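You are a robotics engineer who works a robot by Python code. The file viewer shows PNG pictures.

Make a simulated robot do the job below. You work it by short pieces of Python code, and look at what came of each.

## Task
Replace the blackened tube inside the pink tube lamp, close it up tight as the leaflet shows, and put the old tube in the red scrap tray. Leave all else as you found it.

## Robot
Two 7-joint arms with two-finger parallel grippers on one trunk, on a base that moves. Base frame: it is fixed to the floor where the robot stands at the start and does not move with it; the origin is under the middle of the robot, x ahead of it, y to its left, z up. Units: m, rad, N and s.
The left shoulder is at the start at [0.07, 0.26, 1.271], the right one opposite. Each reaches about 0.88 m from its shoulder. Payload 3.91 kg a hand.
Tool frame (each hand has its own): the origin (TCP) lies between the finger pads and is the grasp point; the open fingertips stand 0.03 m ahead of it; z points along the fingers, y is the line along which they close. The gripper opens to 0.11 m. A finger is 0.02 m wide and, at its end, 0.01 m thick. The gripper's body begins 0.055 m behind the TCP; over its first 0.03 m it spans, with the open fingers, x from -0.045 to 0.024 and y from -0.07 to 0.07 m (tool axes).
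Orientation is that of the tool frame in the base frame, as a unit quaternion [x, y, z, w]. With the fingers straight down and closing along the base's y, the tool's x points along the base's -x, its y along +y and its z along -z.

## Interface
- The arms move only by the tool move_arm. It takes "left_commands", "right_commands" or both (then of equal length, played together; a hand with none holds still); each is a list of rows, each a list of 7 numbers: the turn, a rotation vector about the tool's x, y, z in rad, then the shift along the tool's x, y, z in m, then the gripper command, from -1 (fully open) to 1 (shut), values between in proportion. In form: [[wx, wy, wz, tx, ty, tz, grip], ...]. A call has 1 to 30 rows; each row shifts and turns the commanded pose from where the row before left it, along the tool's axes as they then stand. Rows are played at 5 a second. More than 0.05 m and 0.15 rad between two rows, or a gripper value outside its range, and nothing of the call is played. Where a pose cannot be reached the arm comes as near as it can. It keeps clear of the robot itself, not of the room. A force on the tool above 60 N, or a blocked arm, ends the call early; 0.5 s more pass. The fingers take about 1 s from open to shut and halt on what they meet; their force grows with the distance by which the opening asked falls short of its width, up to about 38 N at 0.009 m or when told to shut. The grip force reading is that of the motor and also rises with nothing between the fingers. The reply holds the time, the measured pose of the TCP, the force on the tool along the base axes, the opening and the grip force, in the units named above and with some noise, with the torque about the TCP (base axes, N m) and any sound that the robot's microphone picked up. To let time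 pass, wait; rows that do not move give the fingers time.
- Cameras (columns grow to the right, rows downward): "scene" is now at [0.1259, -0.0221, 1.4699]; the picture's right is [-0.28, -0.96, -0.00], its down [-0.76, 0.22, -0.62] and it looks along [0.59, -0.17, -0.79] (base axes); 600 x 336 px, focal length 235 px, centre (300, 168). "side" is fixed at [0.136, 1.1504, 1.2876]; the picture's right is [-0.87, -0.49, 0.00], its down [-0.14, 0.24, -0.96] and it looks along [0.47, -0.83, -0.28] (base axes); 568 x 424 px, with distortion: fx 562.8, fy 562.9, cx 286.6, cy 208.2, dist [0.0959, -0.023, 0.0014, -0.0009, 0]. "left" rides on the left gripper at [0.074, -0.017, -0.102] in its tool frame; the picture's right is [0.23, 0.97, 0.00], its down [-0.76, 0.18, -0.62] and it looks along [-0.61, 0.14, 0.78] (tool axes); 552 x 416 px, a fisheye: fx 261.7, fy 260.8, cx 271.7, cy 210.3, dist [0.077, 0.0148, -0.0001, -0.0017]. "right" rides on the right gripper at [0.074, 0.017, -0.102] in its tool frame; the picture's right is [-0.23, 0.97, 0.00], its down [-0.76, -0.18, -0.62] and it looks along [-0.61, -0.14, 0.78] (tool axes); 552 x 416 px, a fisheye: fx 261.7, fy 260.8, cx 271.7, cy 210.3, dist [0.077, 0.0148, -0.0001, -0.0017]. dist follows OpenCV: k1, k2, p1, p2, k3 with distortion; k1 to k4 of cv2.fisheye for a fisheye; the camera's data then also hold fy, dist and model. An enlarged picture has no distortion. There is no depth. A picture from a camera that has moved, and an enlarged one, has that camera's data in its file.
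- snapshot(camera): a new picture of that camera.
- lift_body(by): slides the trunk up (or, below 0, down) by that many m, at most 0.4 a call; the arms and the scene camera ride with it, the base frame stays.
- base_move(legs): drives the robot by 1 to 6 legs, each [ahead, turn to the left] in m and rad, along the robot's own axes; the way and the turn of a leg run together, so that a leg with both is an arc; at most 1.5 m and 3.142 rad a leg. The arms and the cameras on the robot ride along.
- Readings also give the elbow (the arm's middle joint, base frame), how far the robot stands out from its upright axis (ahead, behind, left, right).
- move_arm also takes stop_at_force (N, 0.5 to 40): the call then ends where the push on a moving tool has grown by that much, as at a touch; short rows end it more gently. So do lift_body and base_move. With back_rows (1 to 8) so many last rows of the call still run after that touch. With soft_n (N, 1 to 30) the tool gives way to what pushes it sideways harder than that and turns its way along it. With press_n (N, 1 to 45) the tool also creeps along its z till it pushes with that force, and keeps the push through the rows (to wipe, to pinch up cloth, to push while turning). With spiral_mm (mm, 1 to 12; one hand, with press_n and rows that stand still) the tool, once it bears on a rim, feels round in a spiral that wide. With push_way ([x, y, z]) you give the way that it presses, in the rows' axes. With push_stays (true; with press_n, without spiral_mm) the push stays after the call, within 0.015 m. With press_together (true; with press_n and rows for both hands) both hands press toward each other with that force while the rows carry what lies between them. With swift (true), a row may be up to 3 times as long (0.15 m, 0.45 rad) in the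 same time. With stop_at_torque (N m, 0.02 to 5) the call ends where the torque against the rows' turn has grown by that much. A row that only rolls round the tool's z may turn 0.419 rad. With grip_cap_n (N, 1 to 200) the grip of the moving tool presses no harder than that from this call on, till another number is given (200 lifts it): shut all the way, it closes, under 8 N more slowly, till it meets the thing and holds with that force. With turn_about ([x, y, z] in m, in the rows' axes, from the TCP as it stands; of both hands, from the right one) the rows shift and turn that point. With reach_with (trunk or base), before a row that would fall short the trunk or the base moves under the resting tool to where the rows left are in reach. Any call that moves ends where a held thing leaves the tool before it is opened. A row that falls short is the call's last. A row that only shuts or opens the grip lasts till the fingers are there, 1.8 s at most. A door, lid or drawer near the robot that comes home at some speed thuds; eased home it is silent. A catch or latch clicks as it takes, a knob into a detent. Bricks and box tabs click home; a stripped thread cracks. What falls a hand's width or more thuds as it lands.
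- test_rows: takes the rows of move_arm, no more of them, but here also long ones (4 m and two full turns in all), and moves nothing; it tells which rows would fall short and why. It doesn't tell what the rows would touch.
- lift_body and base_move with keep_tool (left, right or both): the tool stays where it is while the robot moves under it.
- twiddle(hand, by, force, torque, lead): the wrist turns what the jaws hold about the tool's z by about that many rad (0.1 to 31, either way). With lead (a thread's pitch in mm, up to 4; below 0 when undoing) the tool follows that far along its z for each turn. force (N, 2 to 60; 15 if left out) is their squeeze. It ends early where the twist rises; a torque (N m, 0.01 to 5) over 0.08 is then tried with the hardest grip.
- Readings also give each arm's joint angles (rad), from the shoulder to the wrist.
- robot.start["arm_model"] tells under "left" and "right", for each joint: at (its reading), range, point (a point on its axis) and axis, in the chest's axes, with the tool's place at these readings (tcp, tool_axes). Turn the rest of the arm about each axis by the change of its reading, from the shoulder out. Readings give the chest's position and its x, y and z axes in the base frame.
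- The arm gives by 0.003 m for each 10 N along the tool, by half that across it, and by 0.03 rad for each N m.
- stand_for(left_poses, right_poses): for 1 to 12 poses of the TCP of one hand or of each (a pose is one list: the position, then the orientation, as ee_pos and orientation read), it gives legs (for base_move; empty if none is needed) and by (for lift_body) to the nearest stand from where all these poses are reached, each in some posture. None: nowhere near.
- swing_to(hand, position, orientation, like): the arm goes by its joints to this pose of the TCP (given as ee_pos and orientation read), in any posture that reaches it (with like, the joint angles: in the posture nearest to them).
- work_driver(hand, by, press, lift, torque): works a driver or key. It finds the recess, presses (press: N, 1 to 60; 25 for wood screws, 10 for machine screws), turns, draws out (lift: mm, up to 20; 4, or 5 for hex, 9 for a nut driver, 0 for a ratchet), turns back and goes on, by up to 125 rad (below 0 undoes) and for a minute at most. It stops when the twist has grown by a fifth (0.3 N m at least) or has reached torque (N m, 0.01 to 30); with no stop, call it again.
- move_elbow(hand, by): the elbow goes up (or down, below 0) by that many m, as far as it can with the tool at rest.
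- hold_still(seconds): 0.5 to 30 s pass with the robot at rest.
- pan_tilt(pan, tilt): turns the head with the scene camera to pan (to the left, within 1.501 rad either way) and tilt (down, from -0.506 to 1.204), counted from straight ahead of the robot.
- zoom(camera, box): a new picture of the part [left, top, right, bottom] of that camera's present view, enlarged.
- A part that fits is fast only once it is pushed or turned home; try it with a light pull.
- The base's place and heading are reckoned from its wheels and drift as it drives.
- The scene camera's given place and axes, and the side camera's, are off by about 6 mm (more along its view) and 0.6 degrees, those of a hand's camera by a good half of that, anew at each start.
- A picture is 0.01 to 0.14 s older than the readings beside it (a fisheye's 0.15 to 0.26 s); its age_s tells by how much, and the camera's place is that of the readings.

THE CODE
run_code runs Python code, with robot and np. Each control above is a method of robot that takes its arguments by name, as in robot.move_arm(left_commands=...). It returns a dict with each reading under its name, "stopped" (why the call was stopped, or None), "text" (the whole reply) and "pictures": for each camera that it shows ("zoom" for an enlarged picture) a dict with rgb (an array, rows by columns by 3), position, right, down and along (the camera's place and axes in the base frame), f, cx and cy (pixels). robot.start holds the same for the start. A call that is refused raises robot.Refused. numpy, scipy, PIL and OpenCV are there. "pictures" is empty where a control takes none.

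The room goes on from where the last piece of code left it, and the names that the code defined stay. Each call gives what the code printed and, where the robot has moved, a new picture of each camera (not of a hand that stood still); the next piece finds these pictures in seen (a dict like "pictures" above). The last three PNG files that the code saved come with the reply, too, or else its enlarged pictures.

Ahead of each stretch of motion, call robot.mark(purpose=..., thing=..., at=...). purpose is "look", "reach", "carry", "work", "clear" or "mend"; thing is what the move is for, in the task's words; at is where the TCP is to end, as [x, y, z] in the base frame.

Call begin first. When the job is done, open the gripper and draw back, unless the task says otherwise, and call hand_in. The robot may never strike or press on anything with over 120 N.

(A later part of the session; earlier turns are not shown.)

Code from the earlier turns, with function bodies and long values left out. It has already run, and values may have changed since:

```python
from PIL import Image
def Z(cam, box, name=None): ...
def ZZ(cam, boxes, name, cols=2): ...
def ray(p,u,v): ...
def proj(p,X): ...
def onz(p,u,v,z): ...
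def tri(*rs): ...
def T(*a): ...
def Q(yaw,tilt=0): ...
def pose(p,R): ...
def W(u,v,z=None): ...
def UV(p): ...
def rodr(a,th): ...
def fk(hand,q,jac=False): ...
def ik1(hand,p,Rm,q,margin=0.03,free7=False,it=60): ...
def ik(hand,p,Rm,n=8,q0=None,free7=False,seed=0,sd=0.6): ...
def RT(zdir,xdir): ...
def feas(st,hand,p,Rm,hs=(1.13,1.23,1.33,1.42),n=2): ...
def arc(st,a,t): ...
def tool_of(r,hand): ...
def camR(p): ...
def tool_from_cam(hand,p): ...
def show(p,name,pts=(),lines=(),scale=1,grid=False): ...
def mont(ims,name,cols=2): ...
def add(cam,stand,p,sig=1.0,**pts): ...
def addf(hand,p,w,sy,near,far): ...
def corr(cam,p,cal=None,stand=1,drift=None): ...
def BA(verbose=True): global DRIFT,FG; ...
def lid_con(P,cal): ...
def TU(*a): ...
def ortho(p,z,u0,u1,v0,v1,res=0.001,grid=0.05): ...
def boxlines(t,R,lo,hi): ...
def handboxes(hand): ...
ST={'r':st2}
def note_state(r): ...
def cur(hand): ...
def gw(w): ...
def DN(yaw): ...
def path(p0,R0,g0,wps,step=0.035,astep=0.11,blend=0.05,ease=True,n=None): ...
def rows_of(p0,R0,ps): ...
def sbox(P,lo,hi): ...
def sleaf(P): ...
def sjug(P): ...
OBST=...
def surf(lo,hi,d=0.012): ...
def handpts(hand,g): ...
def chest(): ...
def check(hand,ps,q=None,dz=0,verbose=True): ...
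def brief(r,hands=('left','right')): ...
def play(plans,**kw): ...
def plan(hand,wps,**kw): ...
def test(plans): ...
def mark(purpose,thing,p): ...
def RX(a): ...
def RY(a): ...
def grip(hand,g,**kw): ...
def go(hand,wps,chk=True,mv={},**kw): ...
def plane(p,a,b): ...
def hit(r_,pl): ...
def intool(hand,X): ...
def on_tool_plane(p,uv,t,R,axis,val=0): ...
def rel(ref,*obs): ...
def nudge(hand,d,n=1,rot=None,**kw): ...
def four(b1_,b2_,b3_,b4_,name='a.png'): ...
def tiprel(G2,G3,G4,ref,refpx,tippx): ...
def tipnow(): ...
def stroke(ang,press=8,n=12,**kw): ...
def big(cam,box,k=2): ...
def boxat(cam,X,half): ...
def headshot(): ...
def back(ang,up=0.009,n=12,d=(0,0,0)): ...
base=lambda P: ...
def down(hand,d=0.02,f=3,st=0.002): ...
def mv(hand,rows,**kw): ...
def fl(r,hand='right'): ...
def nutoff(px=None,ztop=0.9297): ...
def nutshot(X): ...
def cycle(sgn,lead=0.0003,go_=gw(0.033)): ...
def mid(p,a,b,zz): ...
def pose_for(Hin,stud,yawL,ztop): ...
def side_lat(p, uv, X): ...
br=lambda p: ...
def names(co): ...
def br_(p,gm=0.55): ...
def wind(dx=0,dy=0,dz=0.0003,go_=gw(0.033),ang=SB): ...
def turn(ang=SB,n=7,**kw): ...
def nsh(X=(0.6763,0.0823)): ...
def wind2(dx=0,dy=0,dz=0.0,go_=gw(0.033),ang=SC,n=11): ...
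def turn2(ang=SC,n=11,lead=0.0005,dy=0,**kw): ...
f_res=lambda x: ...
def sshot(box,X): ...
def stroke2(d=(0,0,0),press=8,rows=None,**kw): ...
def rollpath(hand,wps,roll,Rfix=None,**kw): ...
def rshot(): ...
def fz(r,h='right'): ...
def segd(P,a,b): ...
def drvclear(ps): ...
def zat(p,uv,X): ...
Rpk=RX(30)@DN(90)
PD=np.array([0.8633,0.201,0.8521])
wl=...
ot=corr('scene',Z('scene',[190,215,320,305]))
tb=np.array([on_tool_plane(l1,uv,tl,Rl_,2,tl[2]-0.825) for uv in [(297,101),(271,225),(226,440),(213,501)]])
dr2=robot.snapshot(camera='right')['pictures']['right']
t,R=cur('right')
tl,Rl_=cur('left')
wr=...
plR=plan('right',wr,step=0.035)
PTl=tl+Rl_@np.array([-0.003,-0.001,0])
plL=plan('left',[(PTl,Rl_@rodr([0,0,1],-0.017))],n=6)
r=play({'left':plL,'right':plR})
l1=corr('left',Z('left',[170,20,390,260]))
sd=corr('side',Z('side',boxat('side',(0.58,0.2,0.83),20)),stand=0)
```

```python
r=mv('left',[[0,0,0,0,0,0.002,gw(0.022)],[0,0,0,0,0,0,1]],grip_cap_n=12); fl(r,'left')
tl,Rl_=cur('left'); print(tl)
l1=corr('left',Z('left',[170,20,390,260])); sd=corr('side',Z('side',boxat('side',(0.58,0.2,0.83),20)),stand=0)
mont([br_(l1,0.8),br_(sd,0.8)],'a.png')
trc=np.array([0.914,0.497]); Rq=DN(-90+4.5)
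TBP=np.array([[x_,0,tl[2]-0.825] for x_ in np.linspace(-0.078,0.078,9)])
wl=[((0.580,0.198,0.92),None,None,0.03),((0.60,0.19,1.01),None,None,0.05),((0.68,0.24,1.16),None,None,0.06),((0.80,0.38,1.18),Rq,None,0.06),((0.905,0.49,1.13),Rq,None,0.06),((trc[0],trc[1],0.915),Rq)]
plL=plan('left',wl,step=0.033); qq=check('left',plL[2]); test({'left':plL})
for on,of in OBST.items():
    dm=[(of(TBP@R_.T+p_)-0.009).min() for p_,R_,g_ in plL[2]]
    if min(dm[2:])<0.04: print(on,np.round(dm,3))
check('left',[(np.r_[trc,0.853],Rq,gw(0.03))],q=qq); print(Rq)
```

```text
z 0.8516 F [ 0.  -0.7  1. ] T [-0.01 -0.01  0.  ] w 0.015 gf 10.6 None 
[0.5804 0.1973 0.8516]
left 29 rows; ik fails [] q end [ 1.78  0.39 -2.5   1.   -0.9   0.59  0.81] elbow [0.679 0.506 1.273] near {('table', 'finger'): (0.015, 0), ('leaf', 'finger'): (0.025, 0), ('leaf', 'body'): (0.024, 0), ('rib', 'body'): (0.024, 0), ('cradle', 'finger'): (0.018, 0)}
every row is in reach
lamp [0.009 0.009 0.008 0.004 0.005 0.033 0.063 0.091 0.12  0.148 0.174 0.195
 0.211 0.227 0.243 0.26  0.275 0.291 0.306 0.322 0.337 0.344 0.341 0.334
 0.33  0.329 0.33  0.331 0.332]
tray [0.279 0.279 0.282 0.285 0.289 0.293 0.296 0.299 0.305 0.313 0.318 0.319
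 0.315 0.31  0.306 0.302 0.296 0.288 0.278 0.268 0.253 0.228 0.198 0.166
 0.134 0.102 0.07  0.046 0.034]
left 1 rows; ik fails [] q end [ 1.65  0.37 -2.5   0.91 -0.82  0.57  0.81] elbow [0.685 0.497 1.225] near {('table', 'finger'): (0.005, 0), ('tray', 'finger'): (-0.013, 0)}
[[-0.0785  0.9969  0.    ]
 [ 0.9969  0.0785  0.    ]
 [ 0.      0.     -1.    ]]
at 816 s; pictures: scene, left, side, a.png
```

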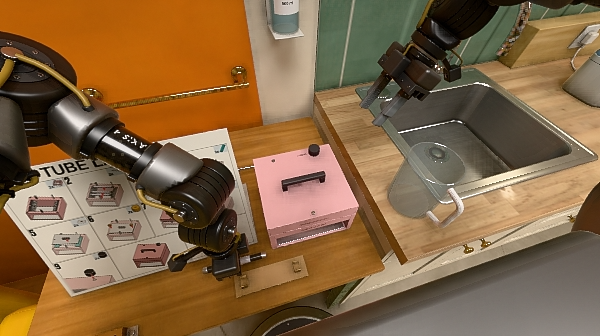

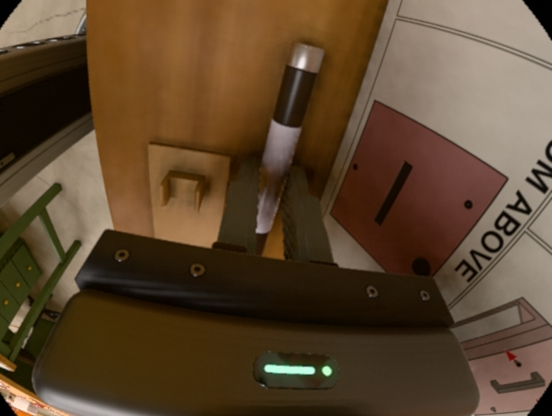

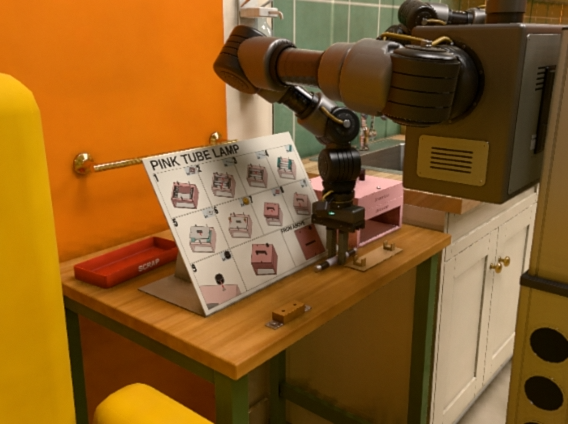

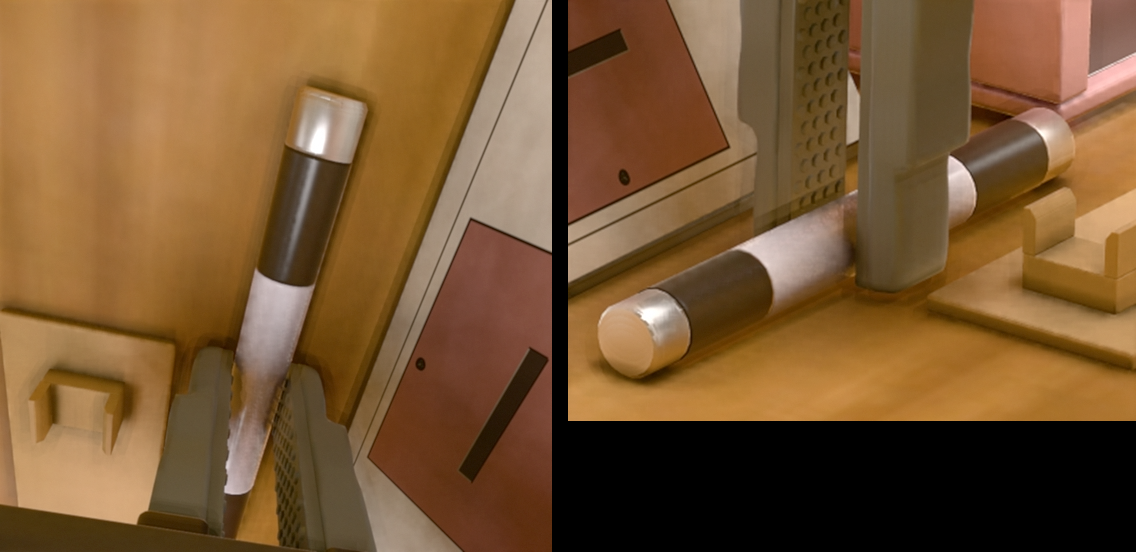

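```python
sc_=corr('scene',robot.snapshot(camera='scene')['pictures']['scene']); sd_=corr('side',robot.snapshot(camera='side')['pictures']['side'],stand=0)
print('rail',TU((sc_,247,83),(sd_,222,145)),'left part', [UV(onz(sd_,90,169,z_)) for z_ in (0.98,1.0,1.02)])
wl=[((0.579,0.208,0.92),None,None,0.03),((0.605,0.212,1.01),None,None,0.05),((0.685,0.245,1.16),None,None,0.06),((0.80,0.38,1.18),Rq,None,0.06),((0.905,0.49,1.13),Rq,None,0.06),((trc[0],trc[1],0.915),Rq)]
plL=plan('left',wl,step=0.033); qq=check('left',plL[2]); test({'left':plL})
for on,of in OBST.items():
    dm=[(of(TBP@R_.T+p_)-0.009).min() for p_,R_,g_ in plL[2]]
    if min(dm[2:])<0.04: print(on,np.round(dm,3))
```

```text
rail (array([1.0581, 0.0721, 1.0021]), [0.0071, 0.0071]) left part [array([1.1787, 0.4121, 0.98  ]), array([1.0977, 0.4611, 1.    ]), array([1.0167, 0.5101, 1.02  ])]
left 29 rows; ik fails [] q end [ 1.78  0.39 -2.5   1.   -0.9   0.59  0.8 ] elbow [0.679 0.506 1.272] near {('table', 'finger'): (0.015, 0), ('leaf', 'finger'): (0.026, 0), ('leaf', 'body'): (0.024, 0), ('rib', 'body'): (0.024, 0), ('cradle', 'finger'): (0.018, 0)}
every row is in reach
lamp [0.01  0.014 0.017 0.018 0.02  0.039 0.065 0.093 0.121 0.148 0.174 0.196
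 0.213 0.229 0.245 0.262 0.277 0.292 0.307 0.324 0.338 0.344 0.34  0.334
 0.33  0.329 0.33  0.331 0.332]
tray [0.278 0.278 0.279 0.279 0.28  0.282 0.286 0.29  0.297 0.307 0.314 0.316
 0.313 0.309 0.306 0.302 0.295 0.287 0.277 0.267 0.251 0.227 0.196 0.164
 0.133 0.101 0.069 0.046 0.034]
at 816 s; pictures: scene, side
```

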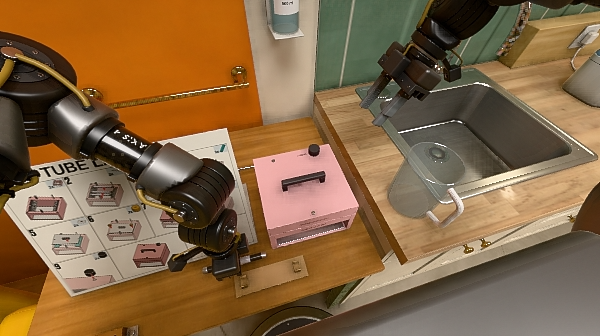

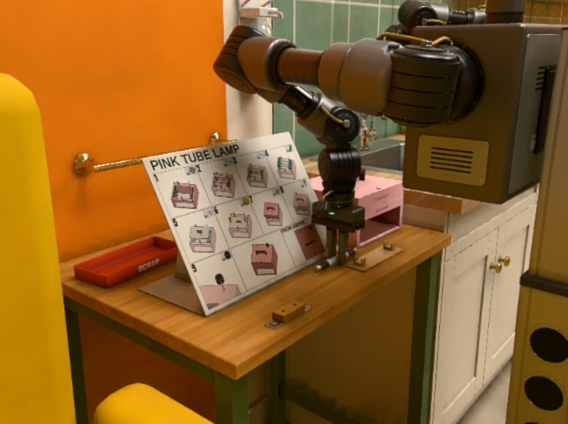

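```python
mark('carry','old tube',(trc[0],trc[1],0.853))
r=play({'left':plL}); tl,Rl_=cur('left'); print(tl,Rl_)
check('left',[(np.r_[trc,z_],Rq,gw(0.03)) for z_ in (0.9,0.88,0.853)])
l1=corr('left',Z('left',[130,0,430,280])); sd=corr('side',Z('side',[50,120,250,305]),stand=0)
mont([br_(l1,0.8),br_(sd,0.8)],'a.png')
```

```text
t 822.5 stopped None chest z 1.2241
  left [0.9163 0.4939 0.9119] F [ 0.1 -0.9 -0.9] T [0.01 0.01 0.  ] w 0.0149 gf 10.5 q [1.67, 0.426, -2.189, 0.866, -1.162, 0.435, 0.579]
  > left joints allow a turn about the tool's z of: [3.84, -2.618]
  > stops so far: 1
[0.9133 0.4942 0.9123] [[-0.08    0.9968  0.0046]
 [ 0.9968  0.08   -0.0018]
 [-0.0022  0.0044 -1.    ]]
left 3 rows; ik fails [] q end [ 1.55  0.39 -2.22  0.75 -1.08  0.44  0.56] elbow [0.682 0.496 1.199] near {('tray', 'finger'): (-0.013, 2), ('table', 'finger'): (0.005, 2), ('leaf', 'fore'): (0.025, 2)}
at 822 s; pictures: scene, left, side, a.png
```

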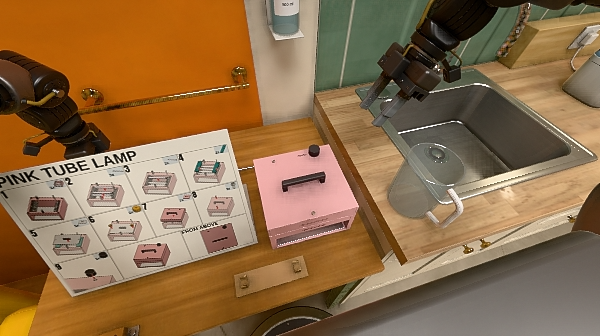

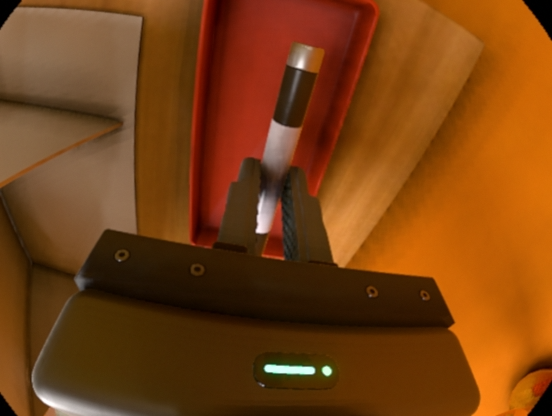

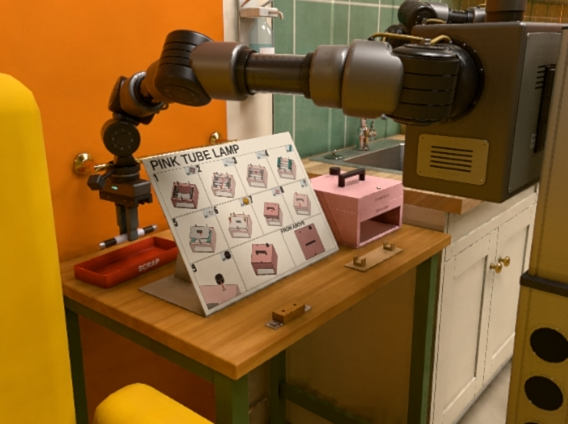

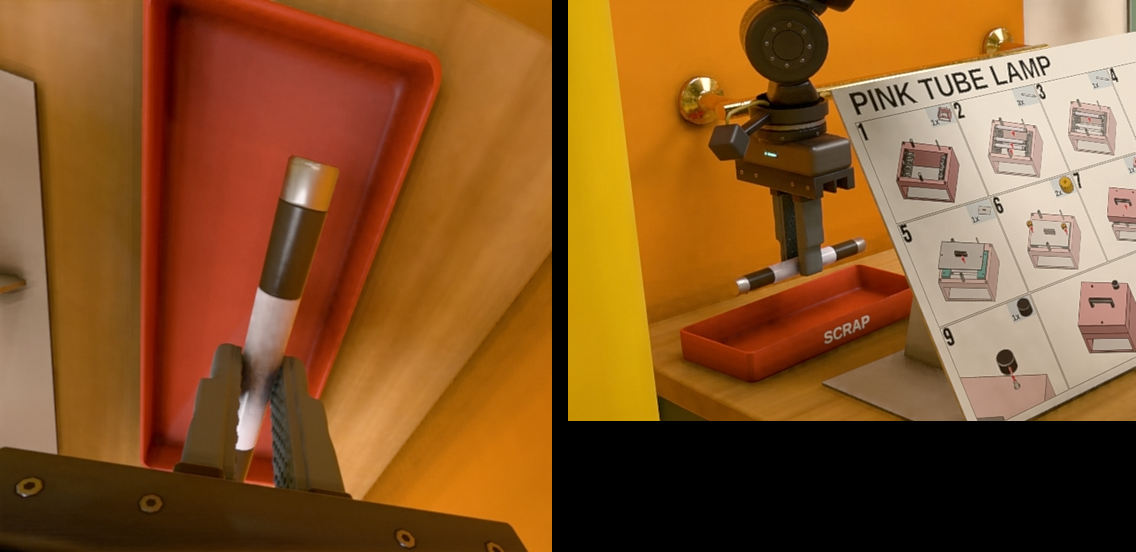

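```python
rim=np.array([UV(onz(l1,*uv,0.844)) for uv in [(441,66),(140,460),(143,20),(326,385)]]); print(rim)
print('tube end',UV(onz(l1,315,168,tl[2]-0.026)))
def foreclear(p_,R_,q=None):
    cp,cR=chest(); q=np.array(ST['r']['left_joint angles']); q2=ik1('left',cR.T@(p_-cp),cR.T@R_,q,margin=0.005); pts=fk('left',q2)[2]@cR.T+cp
    return round(float(min(sleaf(np.linspace(pts[3],pts[4],20)).min()-0.052,sleaf(np.linspace(pts[4],pts[5],10)).min()-0.05)),3),pts[3].round(3),pts[4].round(3)
for tilt in (-4,0,4):
    for u_ in (0.905,0.914,0.923): print(tilt,u_,foreclear(np.array([u_,0.497,0.853]),RY(tilt)@Rq))
print(foreclear(tl,Rl_),UV(np.array(ST['r']['left_elbow'])) if 'left_elbow' in ST['r'] else [k_ for k_ in ST['r'] if 'elbow' in k_])
```

```text
[[0.9446 0.6063 0.844 ]
 [0.8671 0.3832 0.844 ]
 [0.8461 0.5863 0.844 ]
 [0.9609 0.4748 0.844 ]]
tube end [0.9084 0.5676 0.8863]
-4 0.905 (0.023, array([0.668, 0.535, 1.208]), array([0.876, 0.48 , 1.116]))
-4 0.914 (0.024, array([0.672, 0.524, 1.206]), array([0.883, 0.477, 1.116]))
-4 0.923 (0.024, array([0.677, 0.511, 1.202]), array([0.891, 0.474, 1.114]))
0 0.905 (0.025, array([0.678, 0.511, 1.204]), array([0.89 , 0.471, 1.115]))
0 0.914 (0.025, array([0.682, 0.497, 1.199]), array([0.898, 0.468, 1.113]))
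0 0.923 (0.022, array([0.687, 0.479, 1.191]), array([0.906, 0.463, 1.111]))
4 0.905 (0.022, array([0.687, 0.479, 1.193]), array([0.905, 0.46 , 1.11 ]))
4 0.914 (0.017, array([0.691, 0.458, 1.182]), array([0.913, 0.454, 1.105]))
4 0.923 (0.006, array([0.694, 0.436, 1.166]), array([0.917, 0.445, 1.097]))
(0.073, array([0.677, 0.512, 1.242]), array([0.896, 0.466, 1.173])) [0.6789 0.5097 1.2416]
at 822 s; pictures: none, as the robot has not moved
```

```python
tl,Rl_=cur('left')
r=go('left',[((0.907,0.496,0.868),None)],n=5)
tl,Rl_=cur('left')
r=mv('left',[[0,0,0,0,0,0.002,1]]*9,stop_at_force=2.5); fl(r,'left'); print(cur('left')[0])
l1=corr('left',Z('left',[130,0,430,280])); sd=corr('side',Z('side',[50,90,270,305]),stand=0)
mont([br_(l1,0.8),br_(sd,0.8)],'a.png')
```

```text
left 5 rows; ik fails [] q end [ 1.59  0.44 -2.18  0.86 -1.1   0.39  0.6 ] elbow [0.677 0.513 1.214] near {('tray', 'finger'): (-0.007, 4), ('table', 'finger'): (0.02, 4)}
t 823.7 stopped None chest z 1.2241
  left [0.9087 0.4976 0.8692] F [-0.1 -1.2  0.1] T [ 0.03 -0.    0.05] w 0.0149 gf 10.2 q [1.59, 0.433, -2.178, 0.846, -1.105, 0.398, 0.581]
  > left joints allow a turn about the tool's z of: [3.84, -2.793]
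  > stops so far: 1
  now [0.9083 0.498  0.8677] z [ 0.0023 -0.0027 -1.    ] x [-0.0769  0.997  -0.0028]
z 0.8557 F [-0.7 -0.1  0.5] T [ 0.    0.   -0.02] w 0.0149 gf 10.1 stopped in row 9 (left hand): the force on the tool changed by as much as was asked; the commanded pose now lies on the row's line, as far along as the tool got 
[0.9074 0.4977 0.8557]
at 826 s; pictures: scene, left, side, a.png
```

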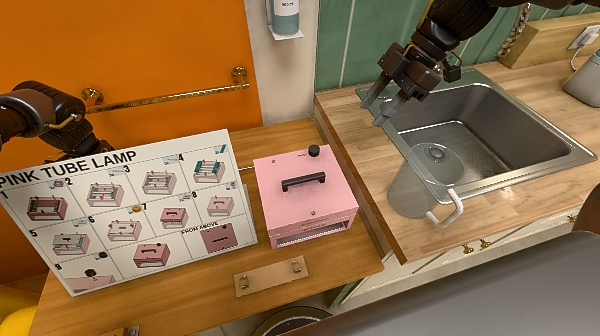

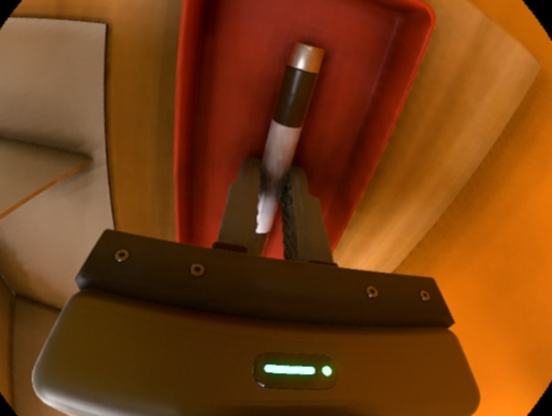

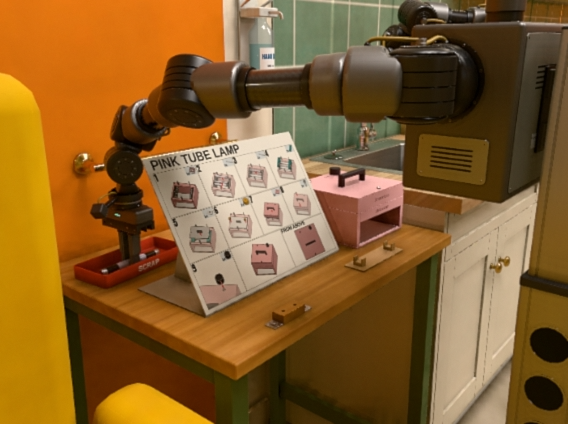

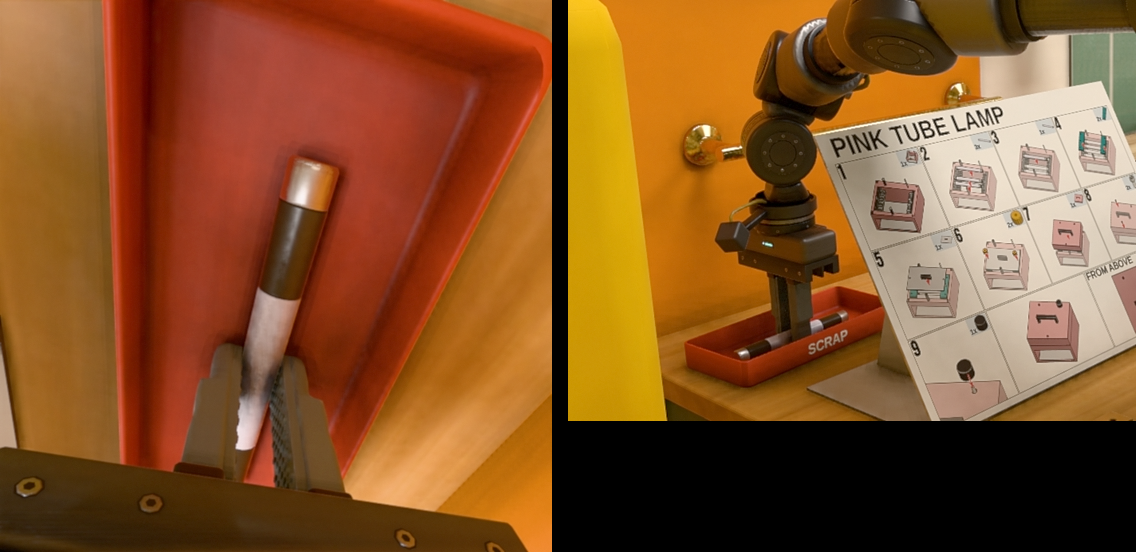

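```python
mark('clear','old tube',(0.74,0.45,1.19))
r=mv('left',[[0,0,0,0,0,0,gw(0.036)]],grip_cap_n=200); fl(r,'left')
tl,Rl_=cur('left')
wl=[((tl[0],tl[1],0.93),None,None,0.03),((0.90,0.49,1.17),None,gw(0.07),0.07),((0.74,0.45,1.19),None)]
plL=plan('left',wl,step=0.035); check('left',plL[2]); test({'left':plL})
r=play({'left':plL}); print(cur('left')[0])
f1=Z('side',[55,215,205,310]); f2=Z('scene',[230,130,380,260]); f3=Z('side',boxat('side',(0.68,0,0.9),55)); f4=Z('left',[120,0,440,260]); f5=Z('right',[180,0,420,240]); f6=Z('scene',[20,100,320,336])
mont([br_(x,0.9) for x in (f1,f2,f3,f4,f5,f6)],'a.png')
```

```text
z 0.8555 F [ 0.2 -0.   0.4] T [0.03 0.02 0.03] w 0.0359 gf 0.0 None 
left 16 rows; ik fails [] q end [ 2.42  0.68 -2.12  1.81 -1.46  0.61  1.06] elbow [0.541 0.595 1.445] near {('table', 'finger'): (0.019, 0), ('tray', 'finger'): (-0.008, 0)}
every row is in reach
t 830.8 stopped None chest z 1.224
  left [0.7419 0.4479 1.1906] F [ 0.3  0.5 -0.4] T [0.02 0.01 0.  ] w 0.0698 gf 0.1 q [2.51, 0.628, -2.304, 1.827, -1.3, 0.67, 1.091]
  > left joints allow a turn about the tool's z of: [4.014, -1.92]
  > stops so far: 1
[0.7408 0.4502 1.1904]
at 831 s; pictures: scene, left, side, a.png
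```

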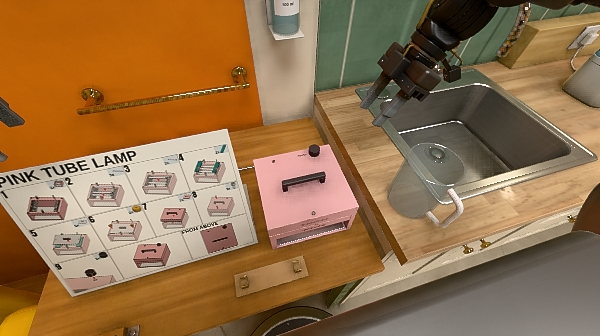

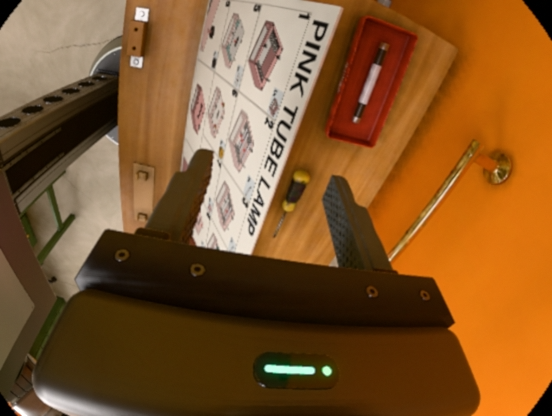

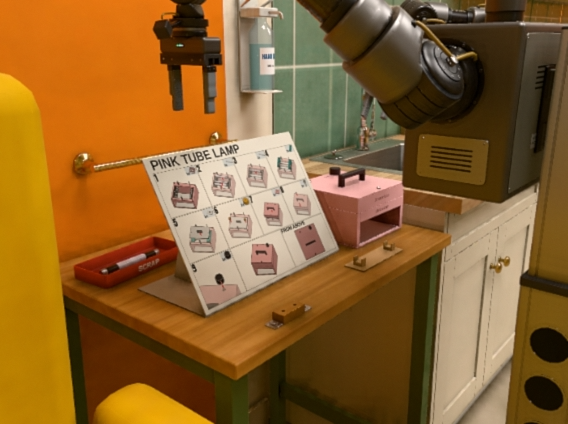

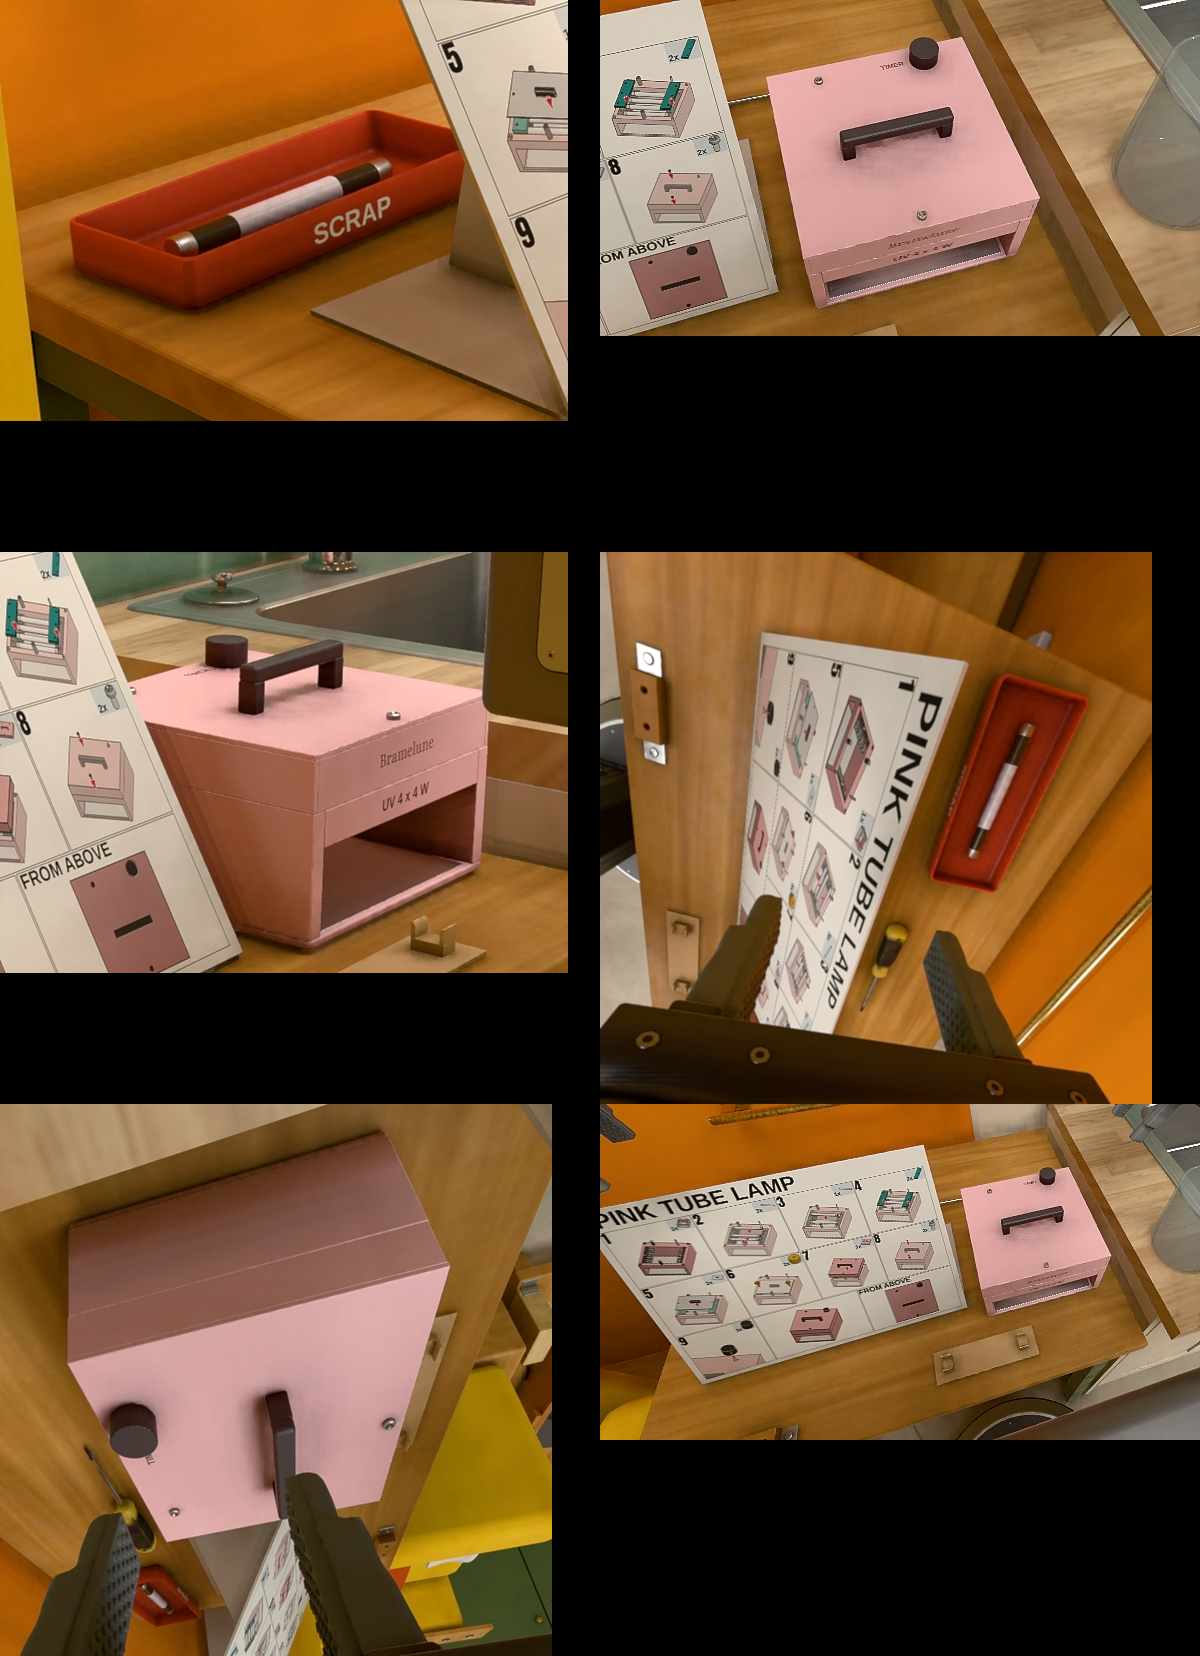

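```python
f4c=corr('left',f4); print('driver tip',UV(onz(f4c,262,458,0.822)),'handle end',UV(onz(f4c,297,373,0.835)))
a_=robot.start['pictures']['side']['rgb']; b_=robot.snapshot(camera='side')['pictures']['side']['rgb']
mont([Image.fromarray(a_).crop((40,110,480,380)).resize((880,540),Image.LANCZOS),Image.fromarray(b_).crop((40,110,480,380)).resize((880,540),Image.LANCZOS)],'a.png',cols=1)
```

```text
driver tip [0.8629 0.0908 0.822 ] handle end [0.8545 0.2948 0.835 ]
at 831 s; pictures: a.png
```

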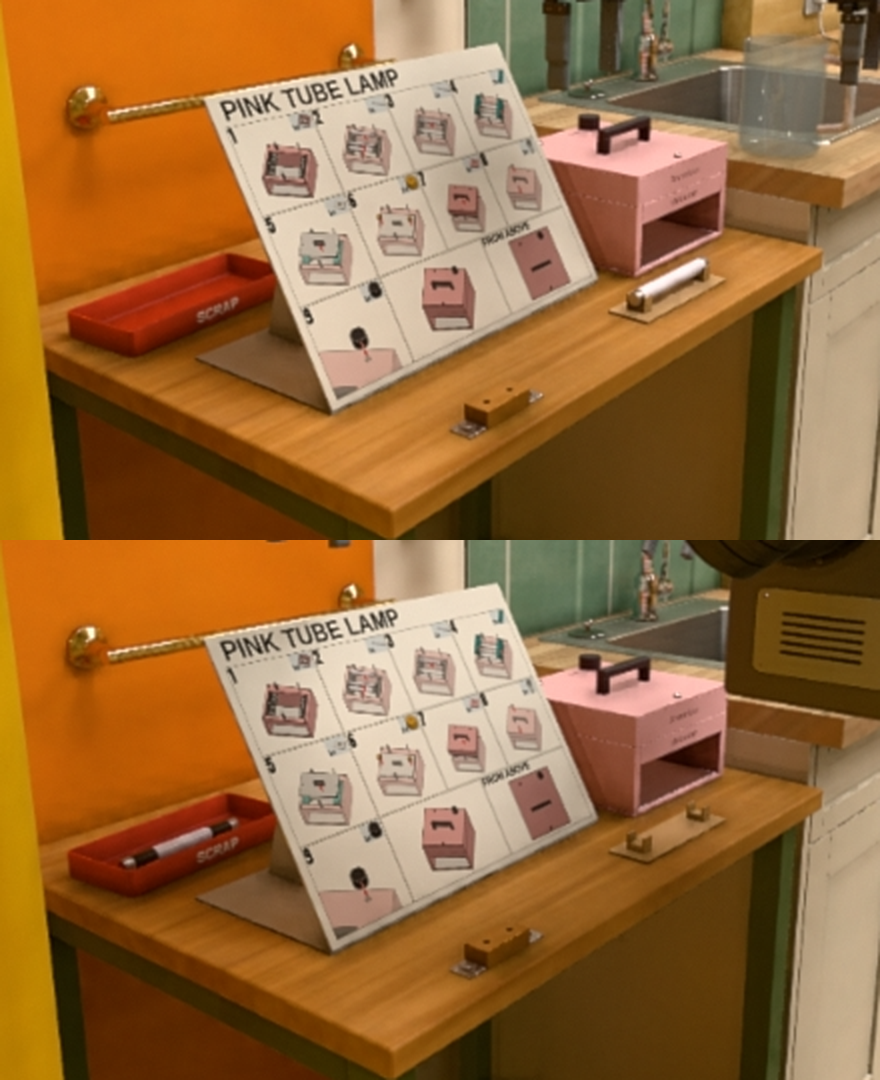

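Request:
hand_in()

```text
Handed in.
```

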